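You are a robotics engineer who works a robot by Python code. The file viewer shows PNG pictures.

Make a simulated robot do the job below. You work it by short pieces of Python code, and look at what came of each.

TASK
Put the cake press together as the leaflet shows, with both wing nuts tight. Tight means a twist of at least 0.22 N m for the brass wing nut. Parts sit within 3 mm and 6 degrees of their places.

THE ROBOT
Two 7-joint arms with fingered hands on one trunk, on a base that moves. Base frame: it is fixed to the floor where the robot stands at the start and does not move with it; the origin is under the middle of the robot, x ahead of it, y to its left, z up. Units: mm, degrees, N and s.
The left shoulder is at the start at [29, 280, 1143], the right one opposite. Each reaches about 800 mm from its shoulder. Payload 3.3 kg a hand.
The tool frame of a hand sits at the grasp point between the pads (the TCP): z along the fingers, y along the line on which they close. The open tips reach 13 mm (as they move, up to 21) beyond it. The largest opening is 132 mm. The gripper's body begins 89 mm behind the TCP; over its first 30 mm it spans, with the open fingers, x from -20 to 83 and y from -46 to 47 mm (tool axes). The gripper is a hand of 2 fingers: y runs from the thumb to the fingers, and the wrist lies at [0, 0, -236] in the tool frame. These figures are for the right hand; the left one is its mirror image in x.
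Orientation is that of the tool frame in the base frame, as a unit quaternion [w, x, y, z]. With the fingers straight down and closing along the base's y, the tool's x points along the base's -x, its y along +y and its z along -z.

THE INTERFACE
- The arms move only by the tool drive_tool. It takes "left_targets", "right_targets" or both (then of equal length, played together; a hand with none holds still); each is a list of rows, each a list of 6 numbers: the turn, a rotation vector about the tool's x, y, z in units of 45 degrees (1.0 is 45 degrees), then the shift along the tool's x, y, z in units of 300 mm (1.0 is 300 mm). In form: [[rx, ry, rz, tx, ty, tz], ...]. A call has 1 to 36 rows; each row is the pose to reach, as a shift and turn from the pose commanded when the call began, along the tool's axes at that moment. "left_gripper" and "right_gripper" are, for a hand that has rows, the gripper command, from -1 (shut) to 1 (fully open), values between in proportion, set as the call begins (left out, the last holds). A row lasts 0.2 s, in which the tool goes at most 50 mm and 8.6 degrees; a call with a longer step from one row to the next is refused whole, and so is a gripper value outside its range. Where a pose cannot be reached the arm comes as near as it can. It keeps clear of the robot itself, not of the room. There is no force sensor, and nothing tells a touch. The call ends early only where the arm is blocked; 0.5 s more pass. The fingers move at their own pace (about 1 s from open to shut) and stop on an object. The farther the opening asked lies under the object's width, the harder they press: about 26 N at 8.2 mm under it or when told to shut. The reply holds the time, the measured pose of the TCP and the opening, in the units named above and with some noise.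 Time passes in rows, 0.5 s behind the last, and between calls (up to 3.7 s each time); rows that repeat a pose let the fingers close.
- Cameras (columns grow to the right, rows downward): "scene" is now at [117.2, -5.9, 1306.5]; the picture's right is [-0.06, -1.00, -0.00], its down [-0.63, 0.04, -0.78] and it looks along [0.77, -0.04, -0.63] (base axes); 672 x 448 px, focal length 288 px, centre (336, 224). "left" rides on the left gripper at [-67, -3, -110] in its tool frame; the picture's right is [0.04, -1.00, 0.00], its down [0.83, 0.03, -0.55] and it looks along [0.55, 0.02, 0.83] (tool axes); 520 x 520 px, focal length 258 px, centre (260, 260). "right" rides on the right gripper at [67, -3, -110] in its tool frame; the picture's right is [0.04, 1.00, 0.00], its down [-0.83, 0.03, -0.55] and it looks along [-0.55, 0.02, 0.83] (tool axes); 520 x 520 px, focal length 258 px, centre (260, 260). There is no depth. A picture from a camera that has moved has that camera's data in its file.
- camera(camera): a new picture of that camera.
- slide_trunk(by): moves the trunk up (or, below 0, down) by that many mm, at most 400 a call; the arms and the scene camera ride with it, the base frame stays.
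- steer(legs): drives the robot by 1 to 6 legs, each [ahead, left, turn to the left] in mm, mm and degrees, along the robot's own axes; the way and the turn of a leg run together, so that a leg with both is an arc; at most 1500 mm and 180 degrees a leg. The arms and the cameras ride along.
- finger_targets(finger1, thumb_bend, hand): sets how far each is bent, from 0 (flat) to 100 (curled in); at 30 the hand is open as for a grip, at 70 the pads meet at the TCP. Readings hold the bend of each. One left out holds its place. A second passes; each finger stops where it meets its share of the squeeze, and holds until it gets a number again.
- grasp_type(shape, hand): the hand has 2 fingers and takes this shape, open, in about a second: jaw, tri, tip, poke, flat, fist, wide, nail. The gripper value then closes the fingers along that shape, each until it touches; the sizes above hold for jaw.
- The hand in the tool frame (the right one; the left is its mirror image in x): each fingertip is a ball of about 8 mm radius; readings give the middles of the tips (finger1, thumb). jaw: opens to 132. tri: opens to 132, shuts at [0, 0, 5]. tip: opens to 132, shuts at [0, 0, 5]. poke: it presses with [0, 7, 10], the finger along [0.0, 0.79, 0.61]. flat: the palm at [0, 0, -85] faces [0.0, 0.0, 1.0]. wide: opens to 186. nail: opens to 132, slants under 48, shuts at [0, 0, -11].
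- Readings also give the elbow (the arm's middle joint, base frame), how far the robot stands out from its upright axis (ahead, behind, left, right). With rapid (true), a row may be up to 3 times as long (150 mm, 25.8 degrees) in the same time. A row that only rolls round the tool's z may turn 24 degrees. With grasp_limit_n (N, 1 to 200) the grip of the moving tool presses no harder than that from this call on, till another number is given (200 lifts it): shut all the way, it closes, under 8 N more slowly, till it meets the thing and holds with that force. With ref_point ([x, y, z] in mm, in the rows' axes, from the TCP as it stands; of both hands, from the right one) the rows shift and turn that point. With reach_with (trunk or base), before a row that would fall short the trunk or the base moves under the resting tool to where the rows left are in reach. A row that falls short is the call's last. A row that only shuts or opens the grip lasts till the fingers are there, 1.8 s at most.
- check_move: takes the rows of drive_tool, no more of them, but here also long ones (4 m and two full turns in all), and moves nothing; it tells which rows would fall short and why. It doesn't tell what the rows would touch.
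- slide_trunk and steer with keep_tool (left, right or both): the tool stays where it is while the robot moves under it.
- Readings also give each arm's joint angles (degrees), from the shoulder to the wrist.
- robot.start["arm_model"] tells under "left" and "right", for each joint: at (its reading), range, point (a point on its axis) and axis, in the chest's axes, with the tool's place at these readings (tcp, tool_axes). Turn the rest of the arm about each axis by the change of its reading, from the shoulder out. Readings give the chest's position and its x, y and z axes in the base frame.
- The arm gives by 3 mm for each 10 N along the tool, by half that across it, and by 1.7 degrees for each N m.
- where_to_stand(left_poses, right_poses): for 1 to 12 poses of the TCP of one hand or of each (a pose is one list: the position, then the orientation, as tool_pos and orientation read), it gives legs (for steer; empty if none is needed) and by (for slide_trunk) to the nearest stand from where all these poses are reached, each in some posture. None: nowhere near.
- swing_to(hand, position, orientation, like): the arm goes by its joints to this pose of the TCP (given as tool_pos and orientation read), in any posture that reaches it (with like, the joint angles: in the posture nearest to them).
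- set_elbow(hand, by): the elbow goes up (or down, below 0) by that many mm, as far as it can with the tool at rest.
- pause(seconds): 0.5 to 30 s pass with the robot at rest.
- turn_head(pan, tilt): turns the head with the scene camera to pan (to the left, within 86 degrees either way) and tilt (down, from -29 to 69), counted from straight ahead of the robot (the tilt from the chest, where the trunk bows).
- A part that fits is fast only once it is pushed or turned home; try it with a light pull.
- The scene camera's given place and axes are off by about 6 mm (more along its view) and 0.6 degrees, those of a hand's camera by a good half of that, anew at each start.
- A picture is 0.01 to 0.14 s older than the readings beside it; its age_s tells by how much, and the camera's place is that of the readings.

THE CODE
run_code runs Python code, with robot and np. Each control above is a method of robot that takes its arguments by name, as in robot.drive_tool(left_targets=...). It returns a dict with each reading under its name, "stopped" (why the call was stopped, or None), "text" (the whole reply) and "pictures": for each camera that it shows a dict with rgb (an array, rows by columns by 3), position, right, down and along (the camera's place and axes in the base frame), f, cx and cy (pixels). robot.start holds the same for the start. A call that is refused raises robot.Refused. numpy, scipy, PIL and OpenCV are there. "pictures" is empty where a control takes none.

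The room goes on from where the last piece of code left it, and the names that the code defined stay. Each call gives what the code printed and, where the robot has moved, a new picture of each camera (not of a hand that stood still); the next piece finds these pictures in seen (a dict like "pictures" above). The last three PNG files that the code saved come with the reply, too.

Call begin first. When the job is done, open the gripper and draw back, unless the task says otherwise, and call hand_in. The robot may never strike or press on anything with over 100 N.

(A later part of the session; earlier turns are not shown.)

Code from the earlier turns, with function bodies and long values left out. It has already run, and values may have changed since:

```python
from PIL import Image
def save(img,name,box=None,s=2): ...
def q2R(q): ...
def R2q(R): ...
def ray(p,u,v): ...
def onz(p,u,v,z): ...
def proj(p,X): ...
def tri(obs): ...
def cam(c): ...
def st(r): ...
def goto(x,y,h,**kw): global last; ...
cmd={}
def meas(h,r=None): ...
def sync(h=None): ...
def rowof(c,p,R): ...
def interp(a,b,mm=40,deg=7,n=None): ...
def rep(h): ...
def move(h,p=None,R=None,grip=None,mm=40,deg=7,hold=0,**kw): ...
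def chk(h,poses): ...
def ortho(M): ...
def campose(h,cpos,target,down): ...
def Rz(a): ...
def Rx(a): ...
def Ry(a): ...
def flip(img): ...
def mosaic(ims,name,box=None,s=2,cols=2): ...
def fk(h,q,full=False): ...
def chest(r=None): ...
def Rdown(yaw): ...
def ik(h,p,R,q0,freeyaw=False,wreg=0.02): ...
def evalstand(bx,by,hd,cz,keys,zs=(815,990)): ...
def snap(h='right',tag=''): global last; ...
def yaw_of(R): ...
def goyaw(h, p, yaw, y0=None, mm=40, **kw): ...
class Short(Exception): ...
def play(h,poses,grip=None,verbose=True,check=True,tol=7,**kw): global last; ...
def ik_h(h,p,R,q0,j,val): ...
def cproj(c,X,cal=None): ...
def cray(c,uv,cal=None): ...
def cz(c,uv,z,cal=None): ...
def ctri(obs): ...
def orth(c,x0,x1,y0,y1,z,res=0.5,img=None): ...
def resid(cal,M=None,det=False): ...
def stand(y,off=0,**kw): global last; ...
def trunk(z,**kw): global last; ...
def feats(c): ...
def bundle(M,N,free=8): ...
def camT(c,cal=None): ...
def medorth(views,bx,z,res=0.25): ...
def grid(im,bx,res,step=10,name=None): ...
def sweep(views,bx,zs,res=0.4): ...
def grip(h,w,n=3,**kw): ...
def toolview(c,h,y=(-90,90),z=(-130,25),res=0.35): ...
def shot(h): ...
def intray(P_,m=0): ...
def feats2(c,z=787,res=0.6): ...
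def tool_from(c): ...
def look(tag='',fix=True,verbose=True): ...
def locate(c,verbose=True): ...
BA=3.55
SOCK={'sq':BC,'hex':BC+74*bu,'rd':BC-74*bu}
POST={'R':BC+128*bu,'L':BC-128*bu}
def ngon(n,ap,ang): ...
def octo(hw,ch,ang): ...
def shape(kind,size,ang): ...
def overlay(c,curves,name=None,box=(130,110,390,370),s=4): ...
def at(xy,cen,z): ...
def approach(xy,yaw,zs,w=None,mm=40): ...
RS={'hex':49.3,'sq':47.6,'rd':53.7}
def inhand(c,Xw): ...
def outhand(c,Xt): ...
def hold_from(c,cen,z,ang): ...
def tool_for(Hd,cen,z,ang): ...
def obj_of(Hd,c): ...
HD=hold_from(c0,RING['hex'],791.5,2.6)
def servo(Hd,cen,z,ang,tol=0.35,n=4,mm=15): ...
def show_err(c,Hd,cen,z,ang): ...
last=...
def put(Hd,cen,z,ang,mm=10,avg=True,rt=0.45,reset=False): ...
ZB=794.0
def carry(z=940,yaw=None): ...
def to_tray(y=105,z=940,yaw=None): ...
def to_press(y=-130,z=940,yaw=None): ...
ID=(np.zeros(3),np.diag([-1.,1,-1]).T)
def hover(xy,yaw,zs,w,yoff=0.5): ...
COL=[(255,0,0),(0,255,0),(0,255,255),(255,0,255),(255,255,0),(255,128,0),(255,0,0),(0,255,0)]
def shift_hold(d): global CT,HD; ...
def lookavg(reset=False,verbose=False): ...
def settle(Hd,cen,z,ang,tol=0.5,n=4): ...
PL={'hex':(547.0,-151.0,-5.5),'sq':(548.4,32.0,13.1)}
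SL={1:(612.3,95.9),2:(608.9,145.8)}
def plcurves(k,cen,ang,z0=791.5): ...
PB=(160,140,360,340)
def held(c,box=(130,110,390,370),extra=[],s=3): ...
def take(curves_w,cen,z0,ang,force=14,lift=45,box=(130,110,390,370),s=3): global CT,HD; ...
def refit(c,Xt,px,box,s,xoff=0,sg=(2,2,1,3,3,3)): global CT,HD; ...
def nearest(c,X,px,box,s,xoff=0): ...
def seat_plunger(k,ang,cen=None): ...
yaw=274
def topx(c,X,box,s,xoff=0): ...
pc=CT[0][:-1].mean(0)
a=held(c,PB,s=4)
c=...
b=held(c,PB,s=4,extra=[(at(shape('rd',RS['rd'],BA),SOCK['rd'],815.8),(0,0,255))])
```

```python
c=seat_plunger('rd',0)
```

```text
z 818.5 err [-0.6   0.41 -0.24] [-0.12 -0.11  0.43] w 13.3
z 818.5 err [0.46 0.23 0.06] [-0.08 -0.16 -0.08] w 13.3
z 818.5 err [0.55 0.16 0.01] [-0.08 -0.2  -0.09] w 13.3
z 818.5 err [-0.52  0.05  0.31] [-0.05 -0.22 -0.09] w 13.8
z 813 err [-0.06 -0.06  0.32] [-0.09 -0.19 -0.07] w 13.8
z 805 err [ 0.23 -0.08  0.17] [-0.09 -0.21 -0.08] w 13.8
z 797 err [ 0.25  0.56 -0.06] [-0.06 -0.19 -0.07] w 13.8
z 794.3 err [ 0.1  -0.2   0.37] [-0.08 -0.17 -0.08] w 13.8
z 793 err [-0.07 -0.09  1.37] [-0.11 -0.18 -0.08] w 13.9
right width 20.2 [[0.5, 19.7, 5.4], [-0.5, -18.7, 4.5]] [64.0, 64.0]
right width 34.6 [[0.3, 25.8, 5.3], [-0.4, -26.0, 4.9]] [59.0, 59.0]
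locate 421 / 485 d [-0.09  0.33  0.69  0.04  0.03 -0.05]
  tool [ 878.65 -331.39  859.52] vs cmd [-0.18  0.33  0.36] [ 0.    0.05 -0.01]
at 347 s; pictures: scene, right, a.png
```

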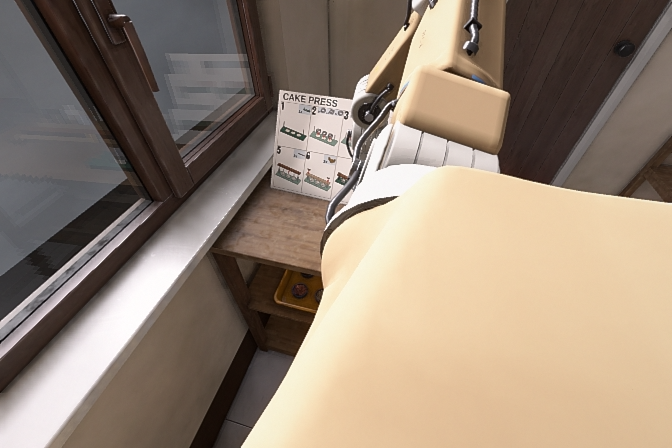

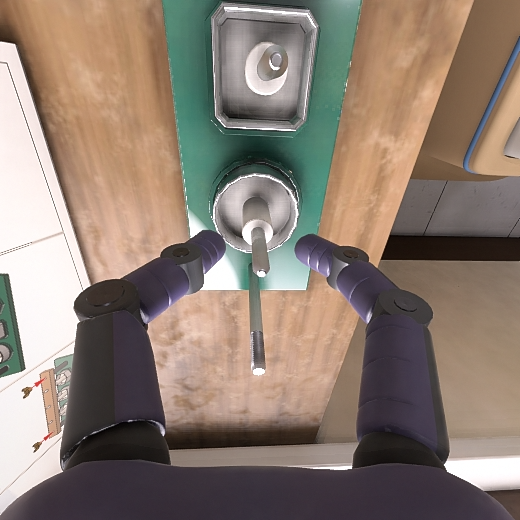

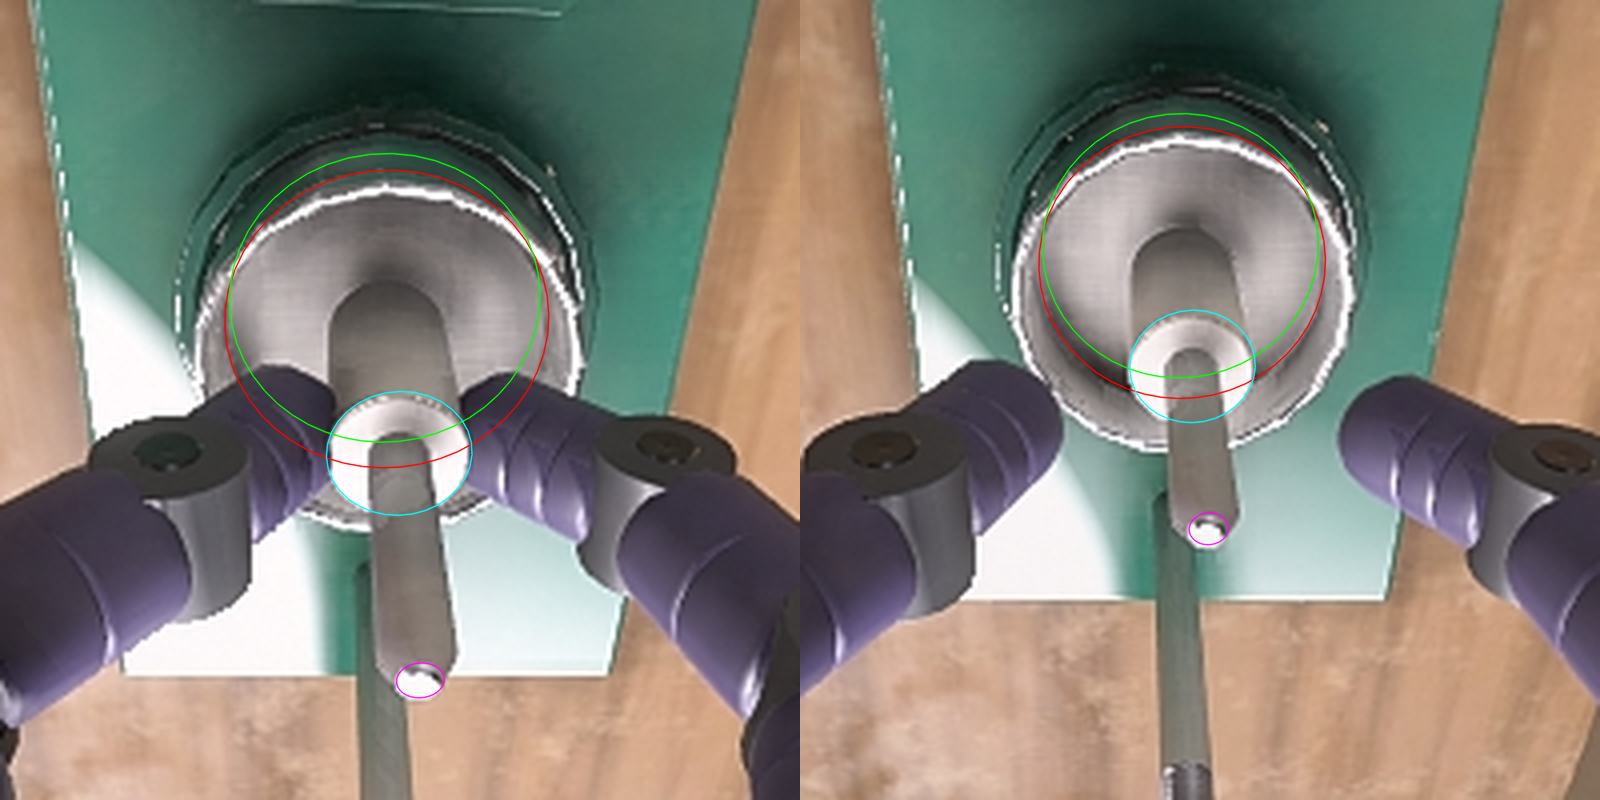

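```python
move('right',cmd['right'][0]+[0,0,60],mm=25,verbose=False)
PV={'L':[],'R':[]}
for y in (200,274,350):
    p=POST['L']+(Rdown(y)[:2,0])*-20
    goyaw('right',[p[0],p[1],918],y,verbose=False);PV['L'].append(look(verbose=False))
carry(925);stand(-30,186)
for y in (350,274,200):
    p=POST['R']+(Rdown(y)[:2,0])*-20
    goyaw('right',[p[0],p[1],918],y,verbose=False);PV['R'].append(look(verbose=False))
rows=[]
for k in 'LR':
    bx=(POST[k][0]-8,POST[k][0]+8,POST[k][1]-8,POST[k][1]+8)
    print(k,sweep(PV[k],bx,np.arange(880,900,0.25),0.15))
    rows.append(np.hstack([grid(orth(c,*bx,891,0.04)[:400,:400],bx,0.04,2) for c in PV[k]]))
Image.fromarray(np.vstack(rows)).save('a.png')
```

```text
stopped: None | t 358.9 | base [1463.6, -38.7, -86.7] | chest [1461.7, -41.1, 1232.2] | out [324.0, 299.0, 372.0, 688.0]
L [(890.25, 0.688), (890.5, 0.688), (890.0, 0.686)]
R [(888.25, 0.682), (888.5, 0.682), (888.0, 0.682)]
at 365 s; pictures: scene, right, left, a.png
```

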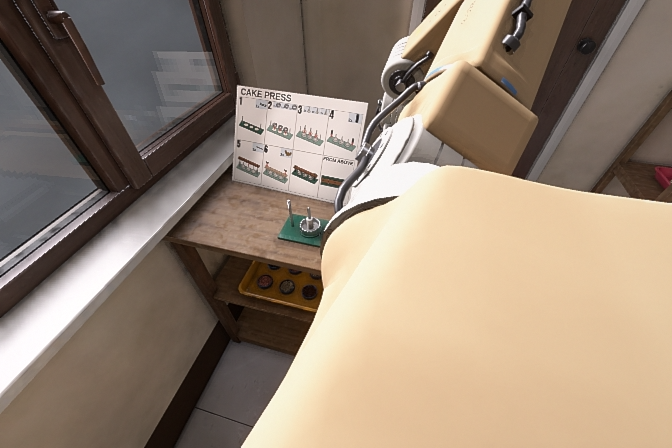

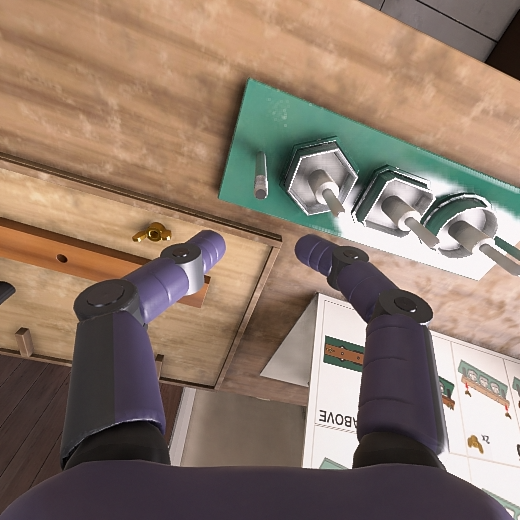

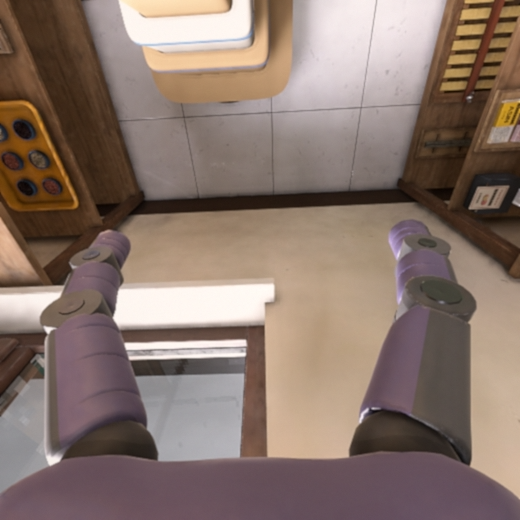

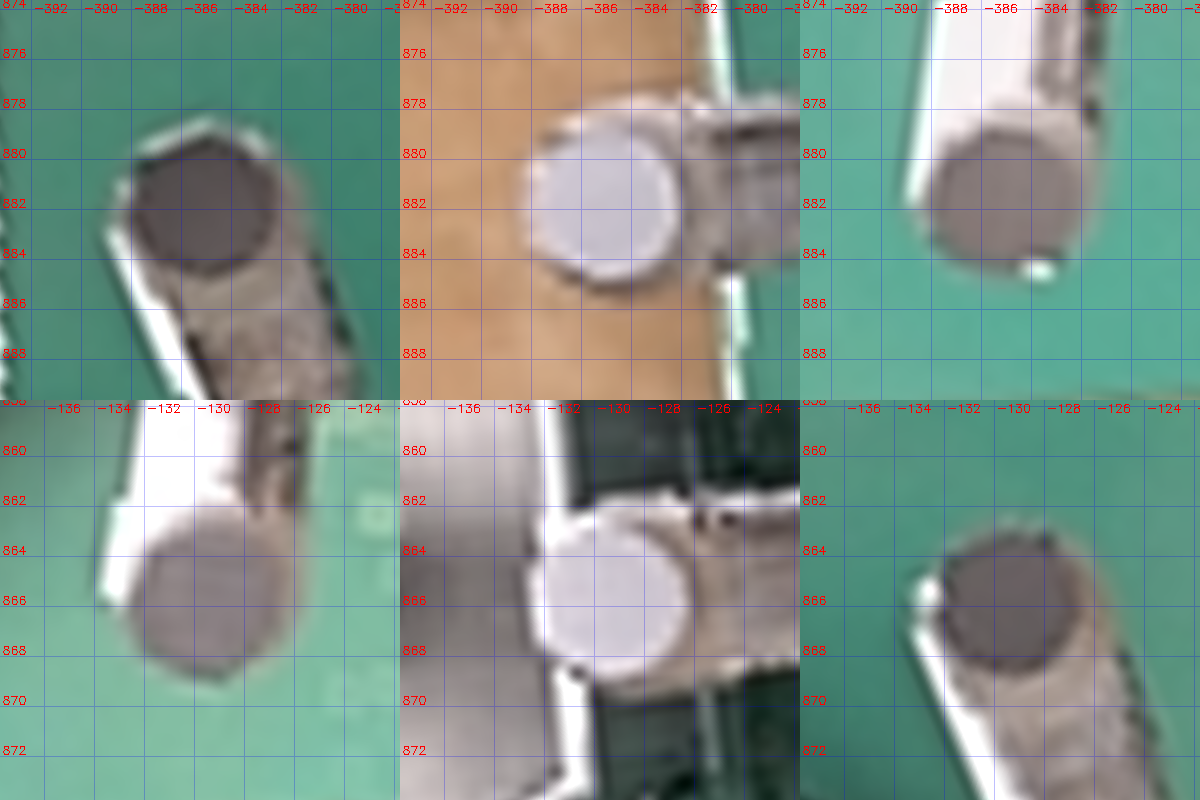

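```python
POST={'L':np.array([881.7,-385.1]),'R':np.array([865.8,-129.4])}
def slcurves(cen,z0=791.5): return [at(ngon(32,10,0),cen,z0+58),at(ngon(32,10,0),cen,z0),at(ngon(32,5.5,0),cen,z0+58)]
SB=(200,160,320,300)
def fetch_sleeve(k,y):
    to_tray(y,yaw=274);yaw=274
    c=hover(SL[k],yaw,[930,890,868,846],38,yoff=0.1)
    c=settle(ID,np.array(SL[k]),846,yaw)
    return take(slcurves(SL[k]),SL[k],791.5,0,box=SB,s=6,lift=65)
c=fetch_sleeve(1,200)
```

```text
stopped: None | t 371.2 | base [1264.7, 206.7, -86.7] | chest [1259.4, 201.2, 1231.4] | out [325.0, 300.0, 371.0, 664.0]
z 890 err [-0.2   0.81  0.3 ] [-0.05  0.19  0.12] w 36.4
z 868 err [ 0.88  0.16 -0.48] [-0.03  0.17  0.12] w 36.4
z 846 err [-0.43 -0.02 -0.12] [-0.01  0.13  0.14] w 36.4
z 846 err [-0.17  0.14 -0.08] [-0.03  0.15  0.14] w 36.4
right width 14.9 [[0.2, 13.9, 4.9], [0.0, -15.8, 3.7]] [67.0, 65.0]
in hand [-0.112  0.304 54.379]
at 380 s; pictures: scene, right, left, a.png
```

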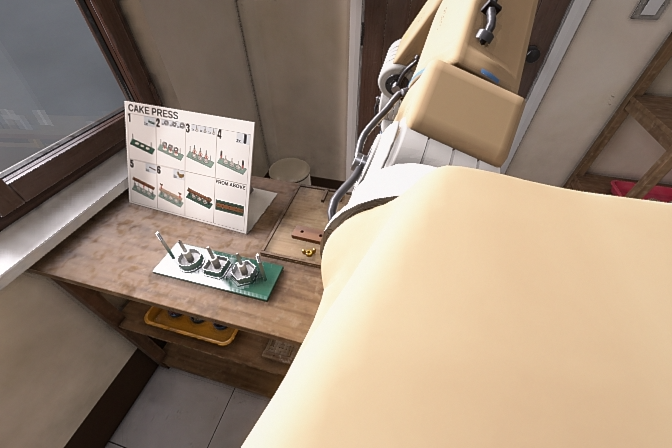

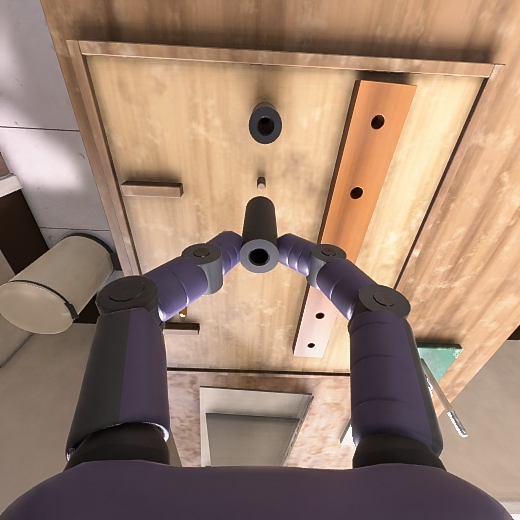

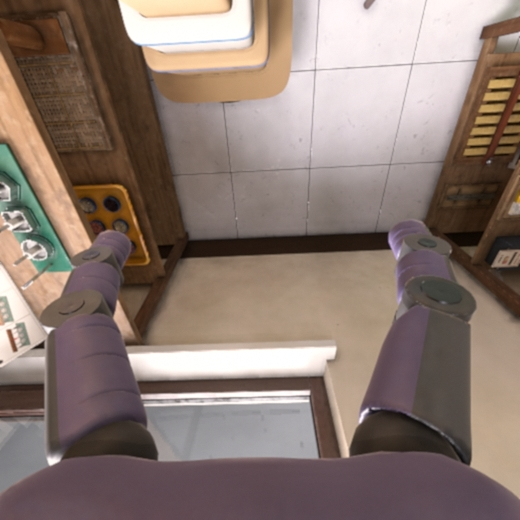

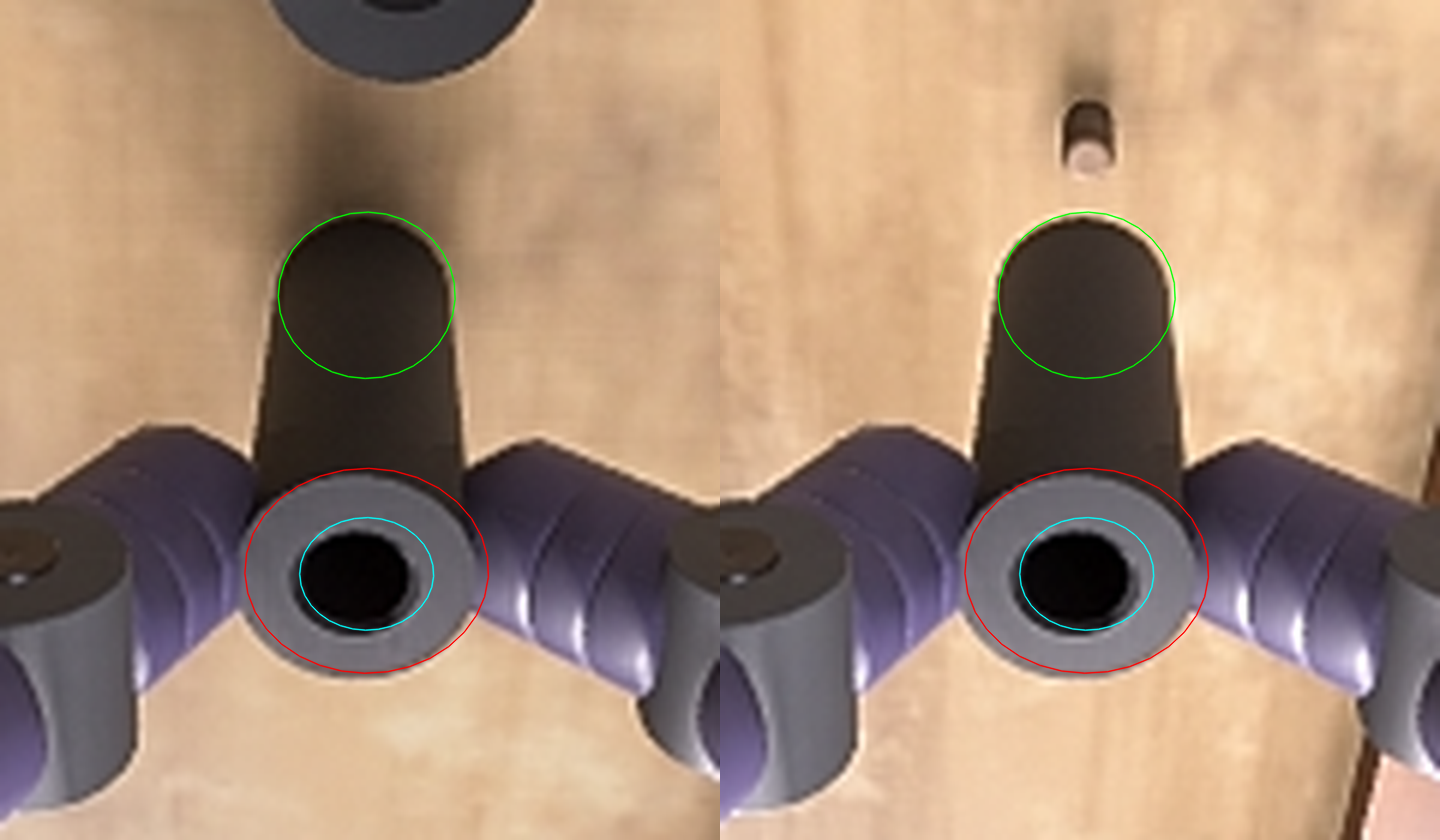

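```python
def refit_sleeve(c,dtop,dbot,xoff=0):
    t=CT[0][:-1].mean(0);b=CT[1][:-1].mean(0)
    refit(c,[t,b],[topx(c,t,SB,6)+dtop,topx(c,b,SB,6)+dbot],SB,6,0,sg=(2,2,0.3,4,4,0.3))
refit_sleeve(c,[-10.5,5.5],[-3,3])
carry(965);stand(60);to_press(-190,z=965)
move('right',*tool_for(HD,POST['L'],912,0),verbose=False);lookavg(True)
c=put(HD,POST['L'],900,0)
postc=lambda k:[(at(ngon(32,3,0),POST[k],891),(0,0,255)),(at(ngon(32,4,0),POST[k],794),(0,0,255))]
Image.fromarray(held(c,SB,s=6,extra=postc('L'))).save('a.png')
```

```text
refit [-0.54 -0.76 -0.01 -0.51  0.19  0.  ] res px [ 0. -0. -0. -0.]
stopped: None | t 384.1 | base [1272.2, 58.7, -86.6] | chest [1268.9, 57.6, 1232.1] | out [324.0, 308.0, 372.0, 654.0]
stopped: None | t 386.7 | base [1478.1, -188.7, -86.8] | chest [1472.5, -195.5, 1232.2] | out [325.0, 303.0, 374.0, 655.0]
z 900 err [-1.02 -0.17  0.82] [ 0.11 -0.04 -0.16] w 15.2
at 389 s; pictures: scene, right, left, a.png
```

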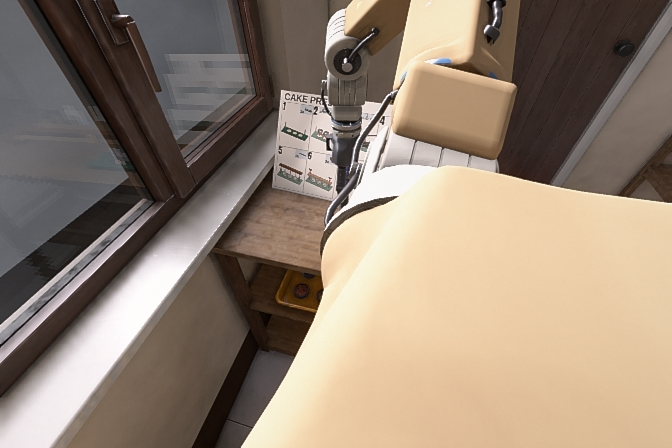

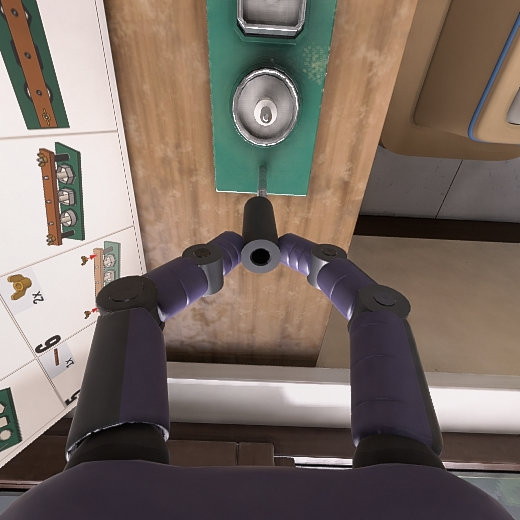

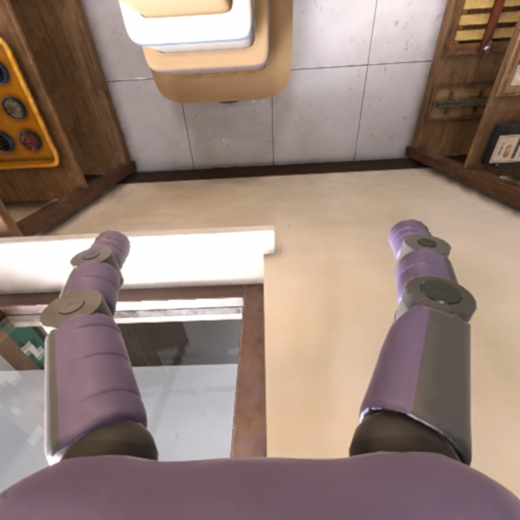

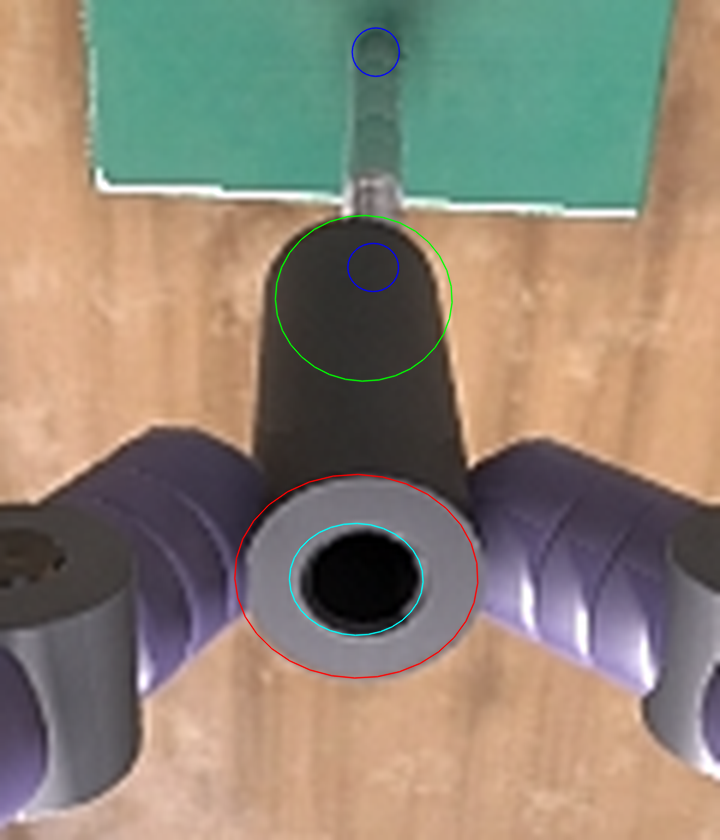

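```python
refit_sleeve(c,[8.5,1],[-12.5,1])
c=put(HD,POST['L'],898,0)
c=settle(HD,POST['L'],894,0,tol=0.45)
Image.fromarray(held(c,SB,s=6,extra=postc('L'))).save('a.png')
```

```text
refit [-0.07  0.39 -0.    2.08 -0.11 -0.  ] res px [-0. -0.  0. -0.]
z 898 err [-0.38 -0.4   0.32] [-0.09  0.17  0.31] w 15.2
z 894 err [0.57 0.33 0.24] [0.03 0.13 0.13] w 15.1
z 894 err [-0.6  -0.59  0.27] [0.04 0.18 0.13] w 14.7
z 894 err [ 0.47  0.23 -0.4 ] [0.02 0.13 0.13] w 14.7
z 894 err [ 0.46  0.08 -0.39] [0.02 0.11 0.15] w 14.7
at 392 s; pictures: scene, right, a.png
```

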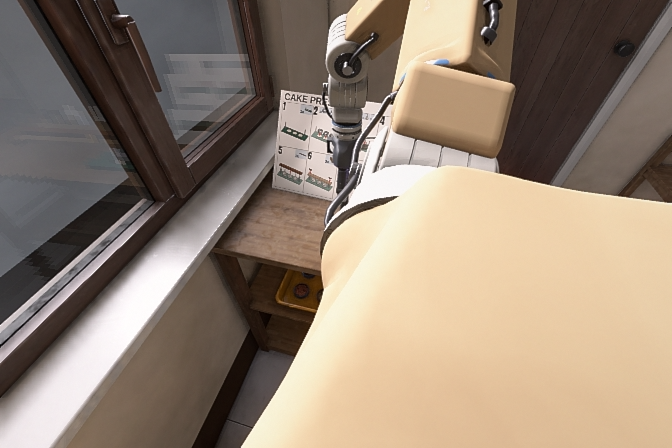

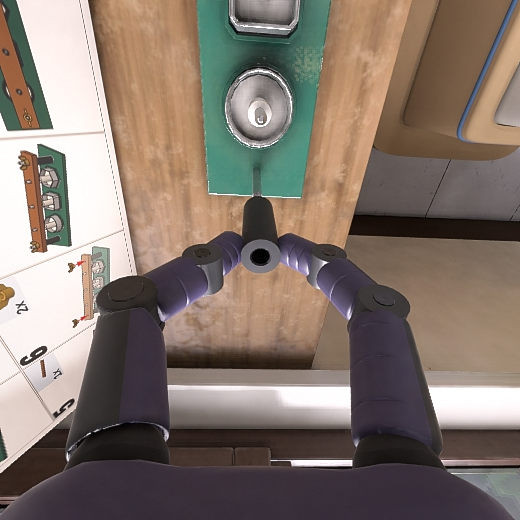

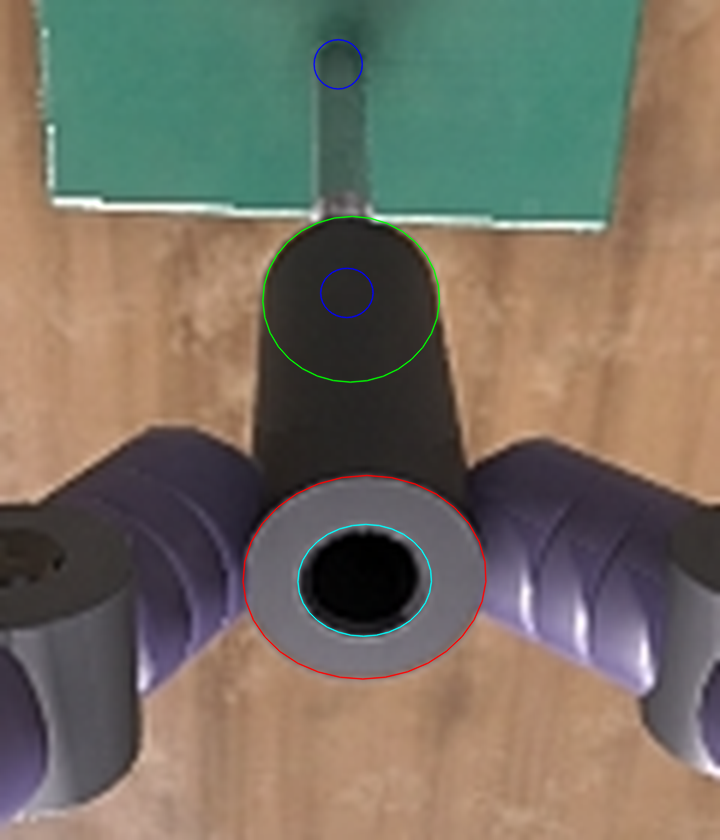

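```python
def seat_sleeve(k):
    ims=[]
    for z in (890,886,880,868,855,840,825,810,798):
        c=put(HD,POST[k],z,0,mm=4,avg=z<885)
        if z in(880,):ims.append(held(c,SB,s=4,extra=postc(k)))
        if c['e'][2]>1.8: Image.fromarray(held(c,SB,s=6,extra=postc(k))).save('a.png');return c
    for z in (794.3,793): c=put(HD,POST[k],z,0,avg=False)
    ims.append(held(c,SB,s=4,extra=postc(k)))
    if c['e'][2]+793<795:
        grip('right',26,n=3);grip('right',38,n=3)
        move('right',cmd['right'][0]+[0,0,25],mm=10,verbose=False);c=look()
        ims.append(overlay(c,list(zip(slcurves(POST[k],ZB),COL))+postc(k),box=SB,s=4))
    Image.fromarray(np.hstack(ims)).save('a.png');return c
c=seat_sleeve('L')
```

```text
z 890 err [-0.45  0.05  0.04] [-0.02  0.14  0.13] w 14.7
z 886 err [ 0.62 -0.45 -0.06] [-0.02  0.17  0.13] w 14.7
z 880 err [ 0.65 -0.33  0.15] [0.05 0.12 0.15] w 14.7
z 868 err [ 0.31 -0.12 -0.56] [0.06 0.23 0.13] w 14.7
z 855 err [ 0.11 -0.37  0.27] [0.04 0.13 0.14] w 14.7
z 840 err [-0.32 -0.34 -0.25] [0.04 0.07 0.14] w 14.6
z 825 err [-0.06  0.1   0.35] [0.01 0.18 0.14] w 14.6
z 810 err [ 0.11  0.04 -0.31] [0.01 0.1  0.16] w 14.6
z 798 err [ 0.13  0.07 -0.47] [-0.01  0.09  0.16] w 14.6
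z 794.3 err [0.03 0.09 0.6 ] [-0.05  0.14  0.15] w 14.6
z 793 err [-0.1   0.02  1.23] [-0.04  0.16  0.15] w 14.6
right width 26.2 [[0.7, 20.6, 4.4], [-0.3, -20.2, 4.3]] [62.0, 62.0]
right width 37.7 [[0.4, 27.4, 5.1], [0.1, -28.0, 4.4]] [59.0, 58.0]
locate 274 / 332 d [-0.13 -0.29  0.27 -0.02  0.05  0.1 ]
  tool [ 882.87 -384.82  872.49] vs cmd [ 1.05 -0.5   0.14] [ 0.02  0.07 -0.05]
at 406 s; pictures: scene, right, a.png
```

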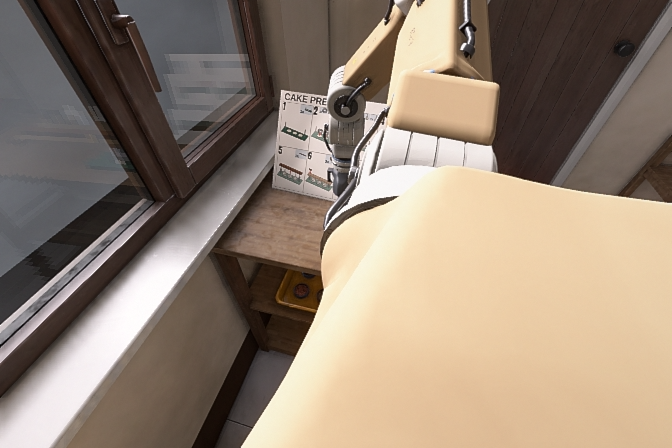

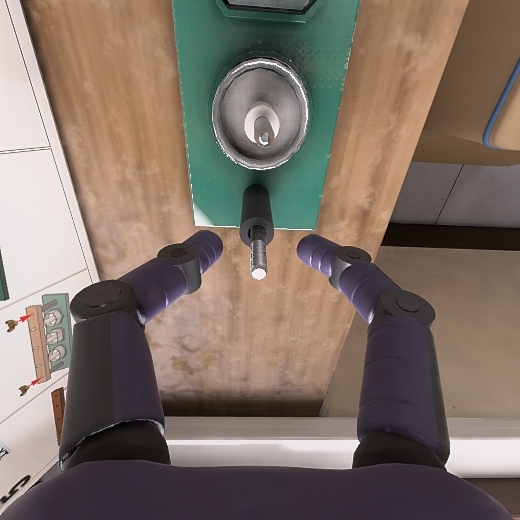

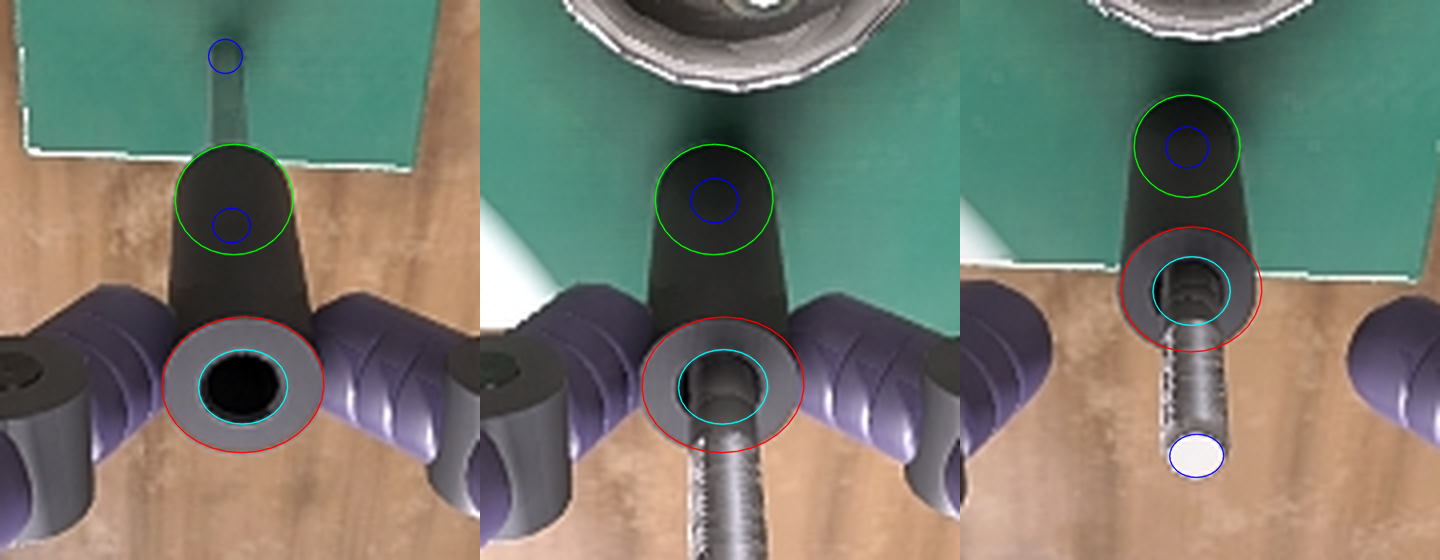

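```python
c=fetch_sleeve(2,250)
carry(965);stand(100);to_press(-30,z=965)
move('right',*tool_for(HD,POST['R'],912,0),verbose=False);lookavg(True)
c=put(HD,POST['R'],900,0)
Image.fromarray(held(c,SB,s=6,extra=postc('R'))).save('b.png')
```

```text
stopped: None | t 410.8 | base [1264.8, 247.6, -86.4] | chest [1262.1, 244.5, 1231.6] | out [324.0, 288.0, 371.0, 669.0]
z 890 err [ 0.07  1.74 -0.14] [ 0.22  0.24 -0.56] w 37.7
z 868 err [-0.53  0.45 -0.05] [ 0.24  0.15 -0.06] w 37.9
z 846 err [0.63 0.04 0.5 ] [ 0.26  0.12 -0.05] w 37.9
z 846 err [-0.63 -0.06 -0.18] [ 0.24  0.15 -0.05] w 37.9
z 846 err [0.16 0.61 0.19] [ 0.26  0.2  -0.06] w 37.9
z 846 err [0.1  0.57 0.14] [ 0.25  0.18 -0.05] w 37.9
z 846 err [ 0.11 -0.16 -0.55] [ 0.27  0.19 -0.06] w 37.9
right width 16.7 [[0.6, 13.9, 4.4], [-0.7, -15.8, 3.4]] [67.0, 65.0]
in hand [-0.121  0.009 54.   ]
stopped: None | t 425.5 | base [1269.7, 99.4, -86.7] | chest [1267.6, 97.1, 1231.4] | out [324.0, 291.0, 372.0, 657.0]
stopped: None | t 428.3 | base [1462.4, -25.2, -86.4] | chest [1461.7, -31.4, 1232.5] | out [325.0, 299.0, 371.0, 658.0]
z 900 err [ 0.6   0.63 -0.31] [ 0.18 -0.07  0.03] w 15.2
at 430 s; pictures: scene, right, left, a.png, b.png
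```

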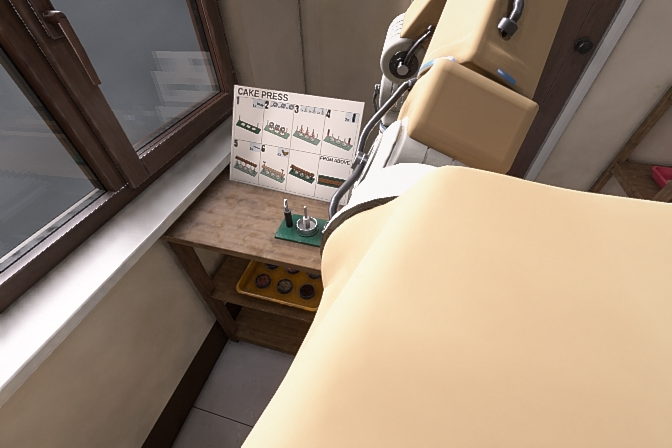

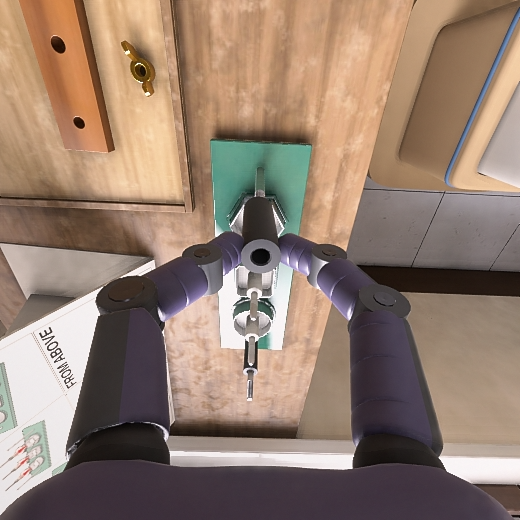

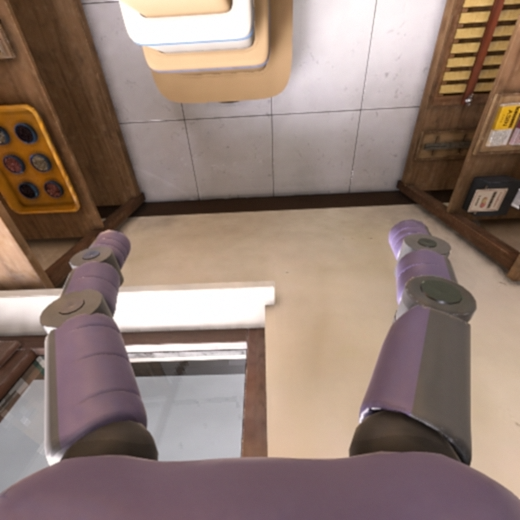

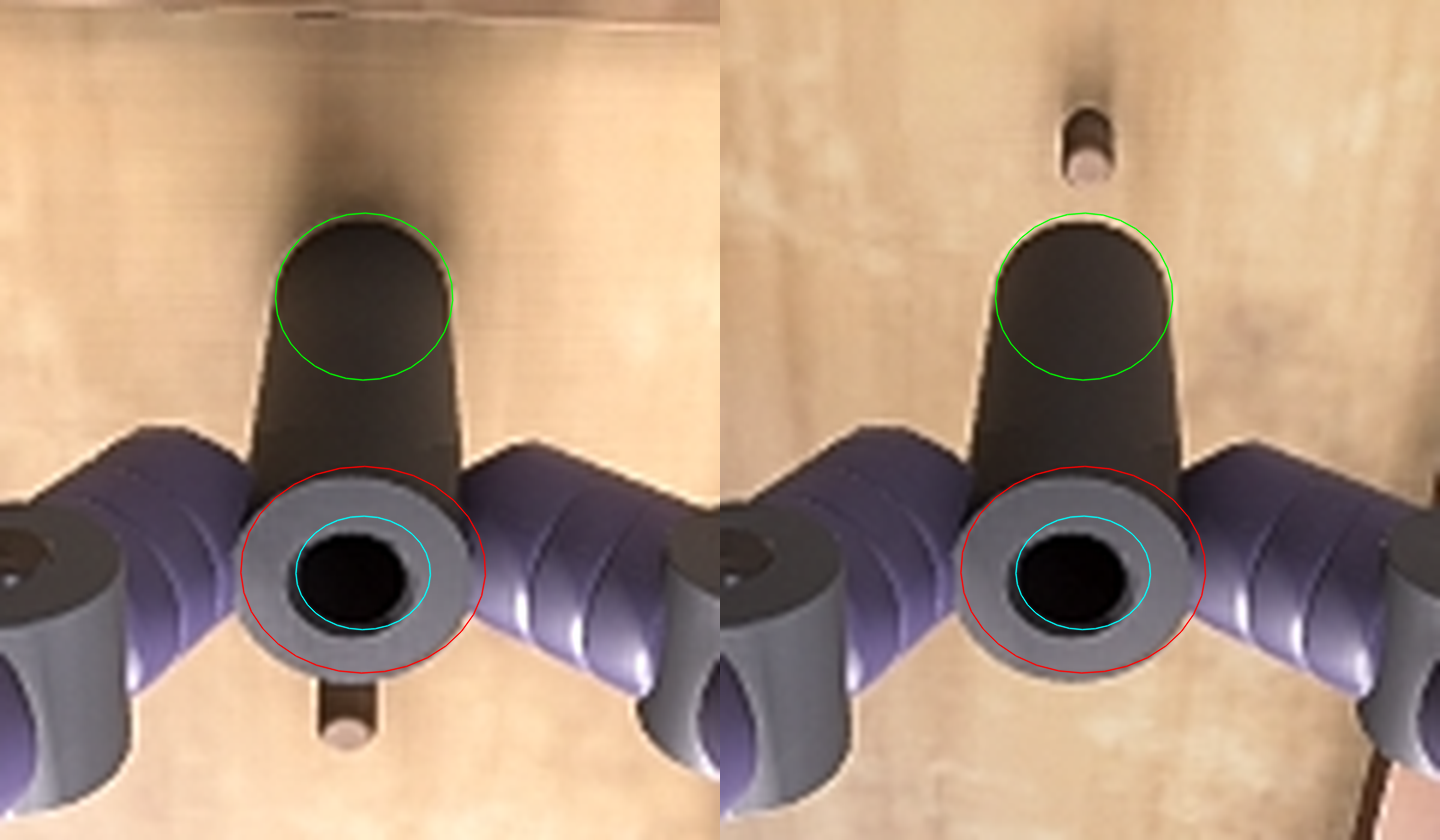

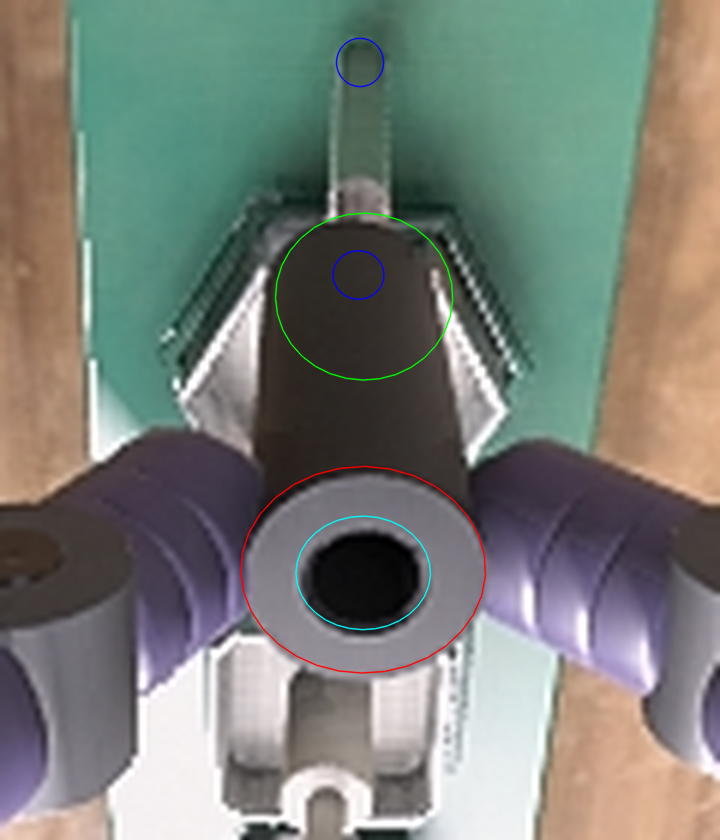

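```python
refit_sleeve(c,[2,7],[-13.5,6])
c=put(HD,POST['R'],898,0)
c=settle(HD,POST['R'],894,0,tol=0.55)
Image.fromarray(held(c,SB,s=5,extra=postc('R'))).save('b.png')
c=seat_sleeve('R')
```

```text
refit [-0.68 -0.07 -0.01  1.67 -0.11  0.  ] res px [-0. -0.  0. -0.]
z 898 err [-0.04 -0.04 -0.07] [-0.17  0.39  0.04] w 15.2
z 894 err [-0.01  0.56 -0.38] [-0.16  0.43  0.05] w 15.4
z 894 err [ 0.33  0.44 -0.63] [ 0.09 -0.12  0.06] w 16.0
z 894 err [-0.1  0.7 -0.3] [ 0.07 -0.1   0.06] w 16.0
z 894 err [-0.19 -0.03  0.1 ] [ 0.06 -0.08  0.05] w 16.0
z 890 err [ 0.1  -0.33  0.68] [ 0.05 -0.13  0.05] w 16.0
z 886 err [ 0.26  0.01 -0.13] [ 0.05 -0.08  0.07] w 16.0
z 880 err [ 0.35 -0.43  0.05] [ 0.06 -0.15  0.05] w 16.0
z 868 err [-0.59  0.4  -0.01] [ 0.06 -0.14  0.05] w 16.0
z 855 err [-0.33 -0.02  0.02] [ 0.07 -0.13  0.05] w 16.0
z 840 err [ 0.65  0.32 -0.25] [ 0.09 -0.15  0.06] w 16.0
z 825 err [ 0.02 -0.17 -0.3 ] [ 0.05 -0.12  0.06] w 16.0
z 810 err [-0.07  0.36  0.69] [ 0.01 -0.12  0.06] w 15.9
z 798 err [ 0.34  0.34 -0.38] [ 0.06 -0.14  0.05] w 16.0
z 794.3 err [ 0.23 -0.18  0.14] [ 0.05 -0.11  0.06] w 16.0
z 793 err [-0.04 -0.02  0.86] [ 0.05 -0.13  0.06] w 16.0
right width 25.9 [[0.2, 20.7, 4.4], [-0.3, -20.8, 4.0]] [62.0, 62.0]
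right width 37.4 [[-0.5, 27.2, 6.3], [0.4, -27.5, 4.9]] [59.0, 58.0]
locate 548 / 621 d [-0.52 -0.31  0.16  0.06  0.1  -0.01]
  tool [ 865.22 -128.67  872.58] vs cmd [-0.5   0.27  0.59] [-0.05  0.06  0.  ]
at 447 s; pictures: scene, right, b.png, a.png
```

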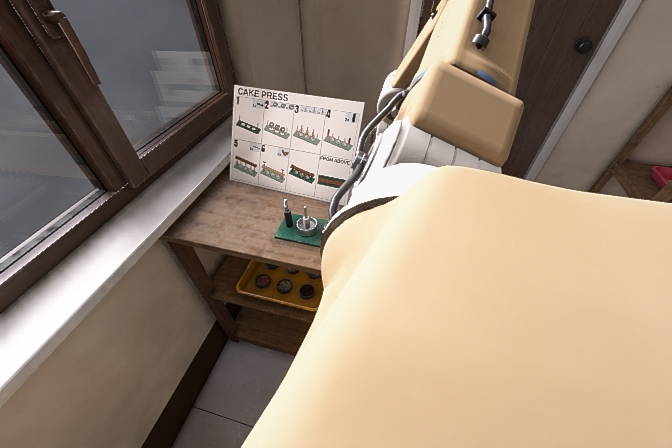

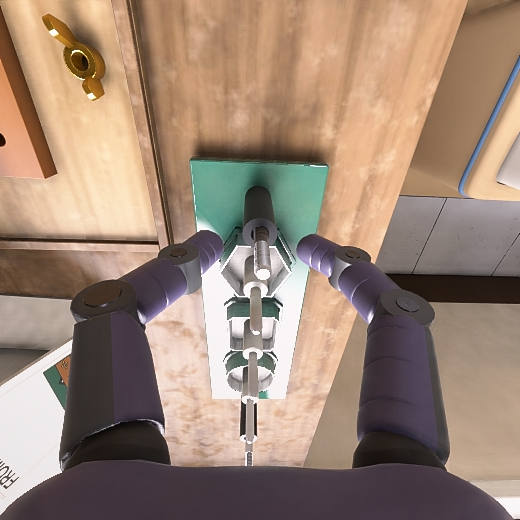

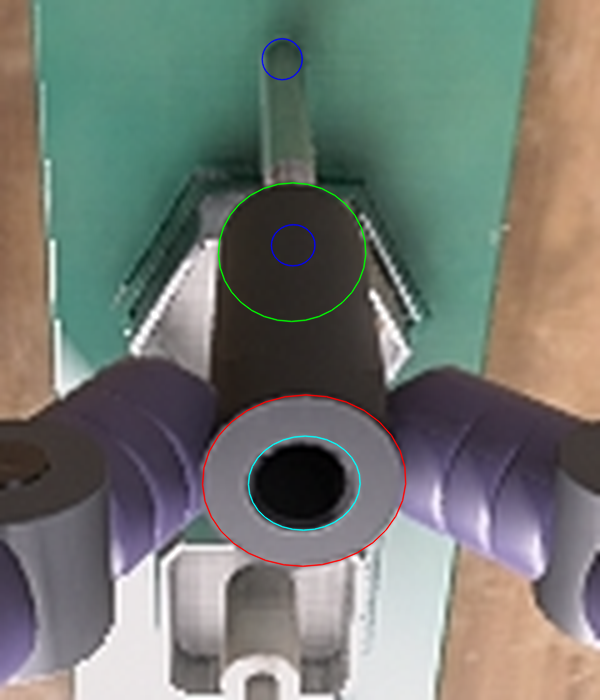

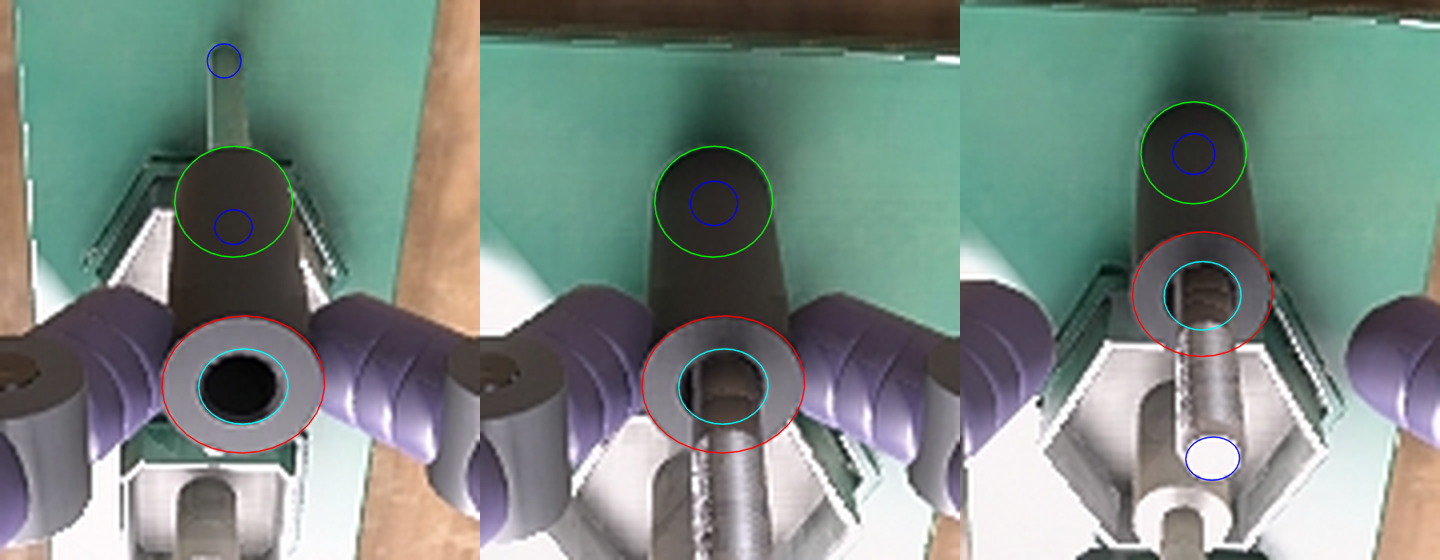

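```python
BAR=(696.45,24.8,1.84)
HO=[-128.2,-74.2,0,74.2,128.2]
def barcurves(cen,ang,z0):
    R2=Rz(ang)[:2,:2];rect=np.array([[-20,-151.5],[20,-151.5],[20,151.5],[-20,151.5],[-20,-151.5]])@R2.T
    return [at(rect,cen,z0+13.9)]+[at((ngon(24,4.8 if abs(h)>100 else 5.3,0)+[0,h])@R2.T,cen,z0+13.9) for h in HO]
to_tray(150,yaw=271.84);yaw=271.84
c=hover(BAR,yaw,[930,870,835],60,yoff=0.1)
a=overlay(c,list(zip(barcurves(BAR,BAR[2],791.5),COL)),box=(130,0,390,470),s=2)
c=put(ID,BAR[:2],815,yaw);c=settle(ID,BAR[:2],806.5,yaw)
b=overlay(c,list(zip(barcurves(BAR,BAR[2],791.5),COL)),box=(130,0,390,470),s=2)
Image.fromarray(np.hstack([a,b])).save('a.png')
```

```text
stopped: None | t 451.4 | base [1266.9, 151.6, -86.5] | chest [1267.3, 141.9, 1232.0] | out [324.0, 300.0, 371.0, 666.0]
z 870 err [-0.95  1.08 -0.49] [ 0.14 -0.06 -0.05] w 59.2
z 835 err [ 0.87  0.39 -0.25] [ 0.1  -0.06 -0.08] w 59.2
z 815 err [-1.02  0.03  0.2 ] [ 0.11 -0.08 -0.05] w 59.2
z 806.5 err [-0.46  0.23 -0.38] [ 0.12 -0.07 -0.05] w 59.2
z 806.5 err [0.76 0.06 0.22] [ 0.14 -0.06 -0.05] w 59.2
z 806.5 err [ 0.65 -0.04  0.27] [ 0.14 -0.03 -0.04] w 59.2
z 806.5 err [-0.73  0.11 -0.3 ] [ 0.11 -0.   -0.07] w 59.2
at 458 s; pictures: scene, right, left, a.png
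```

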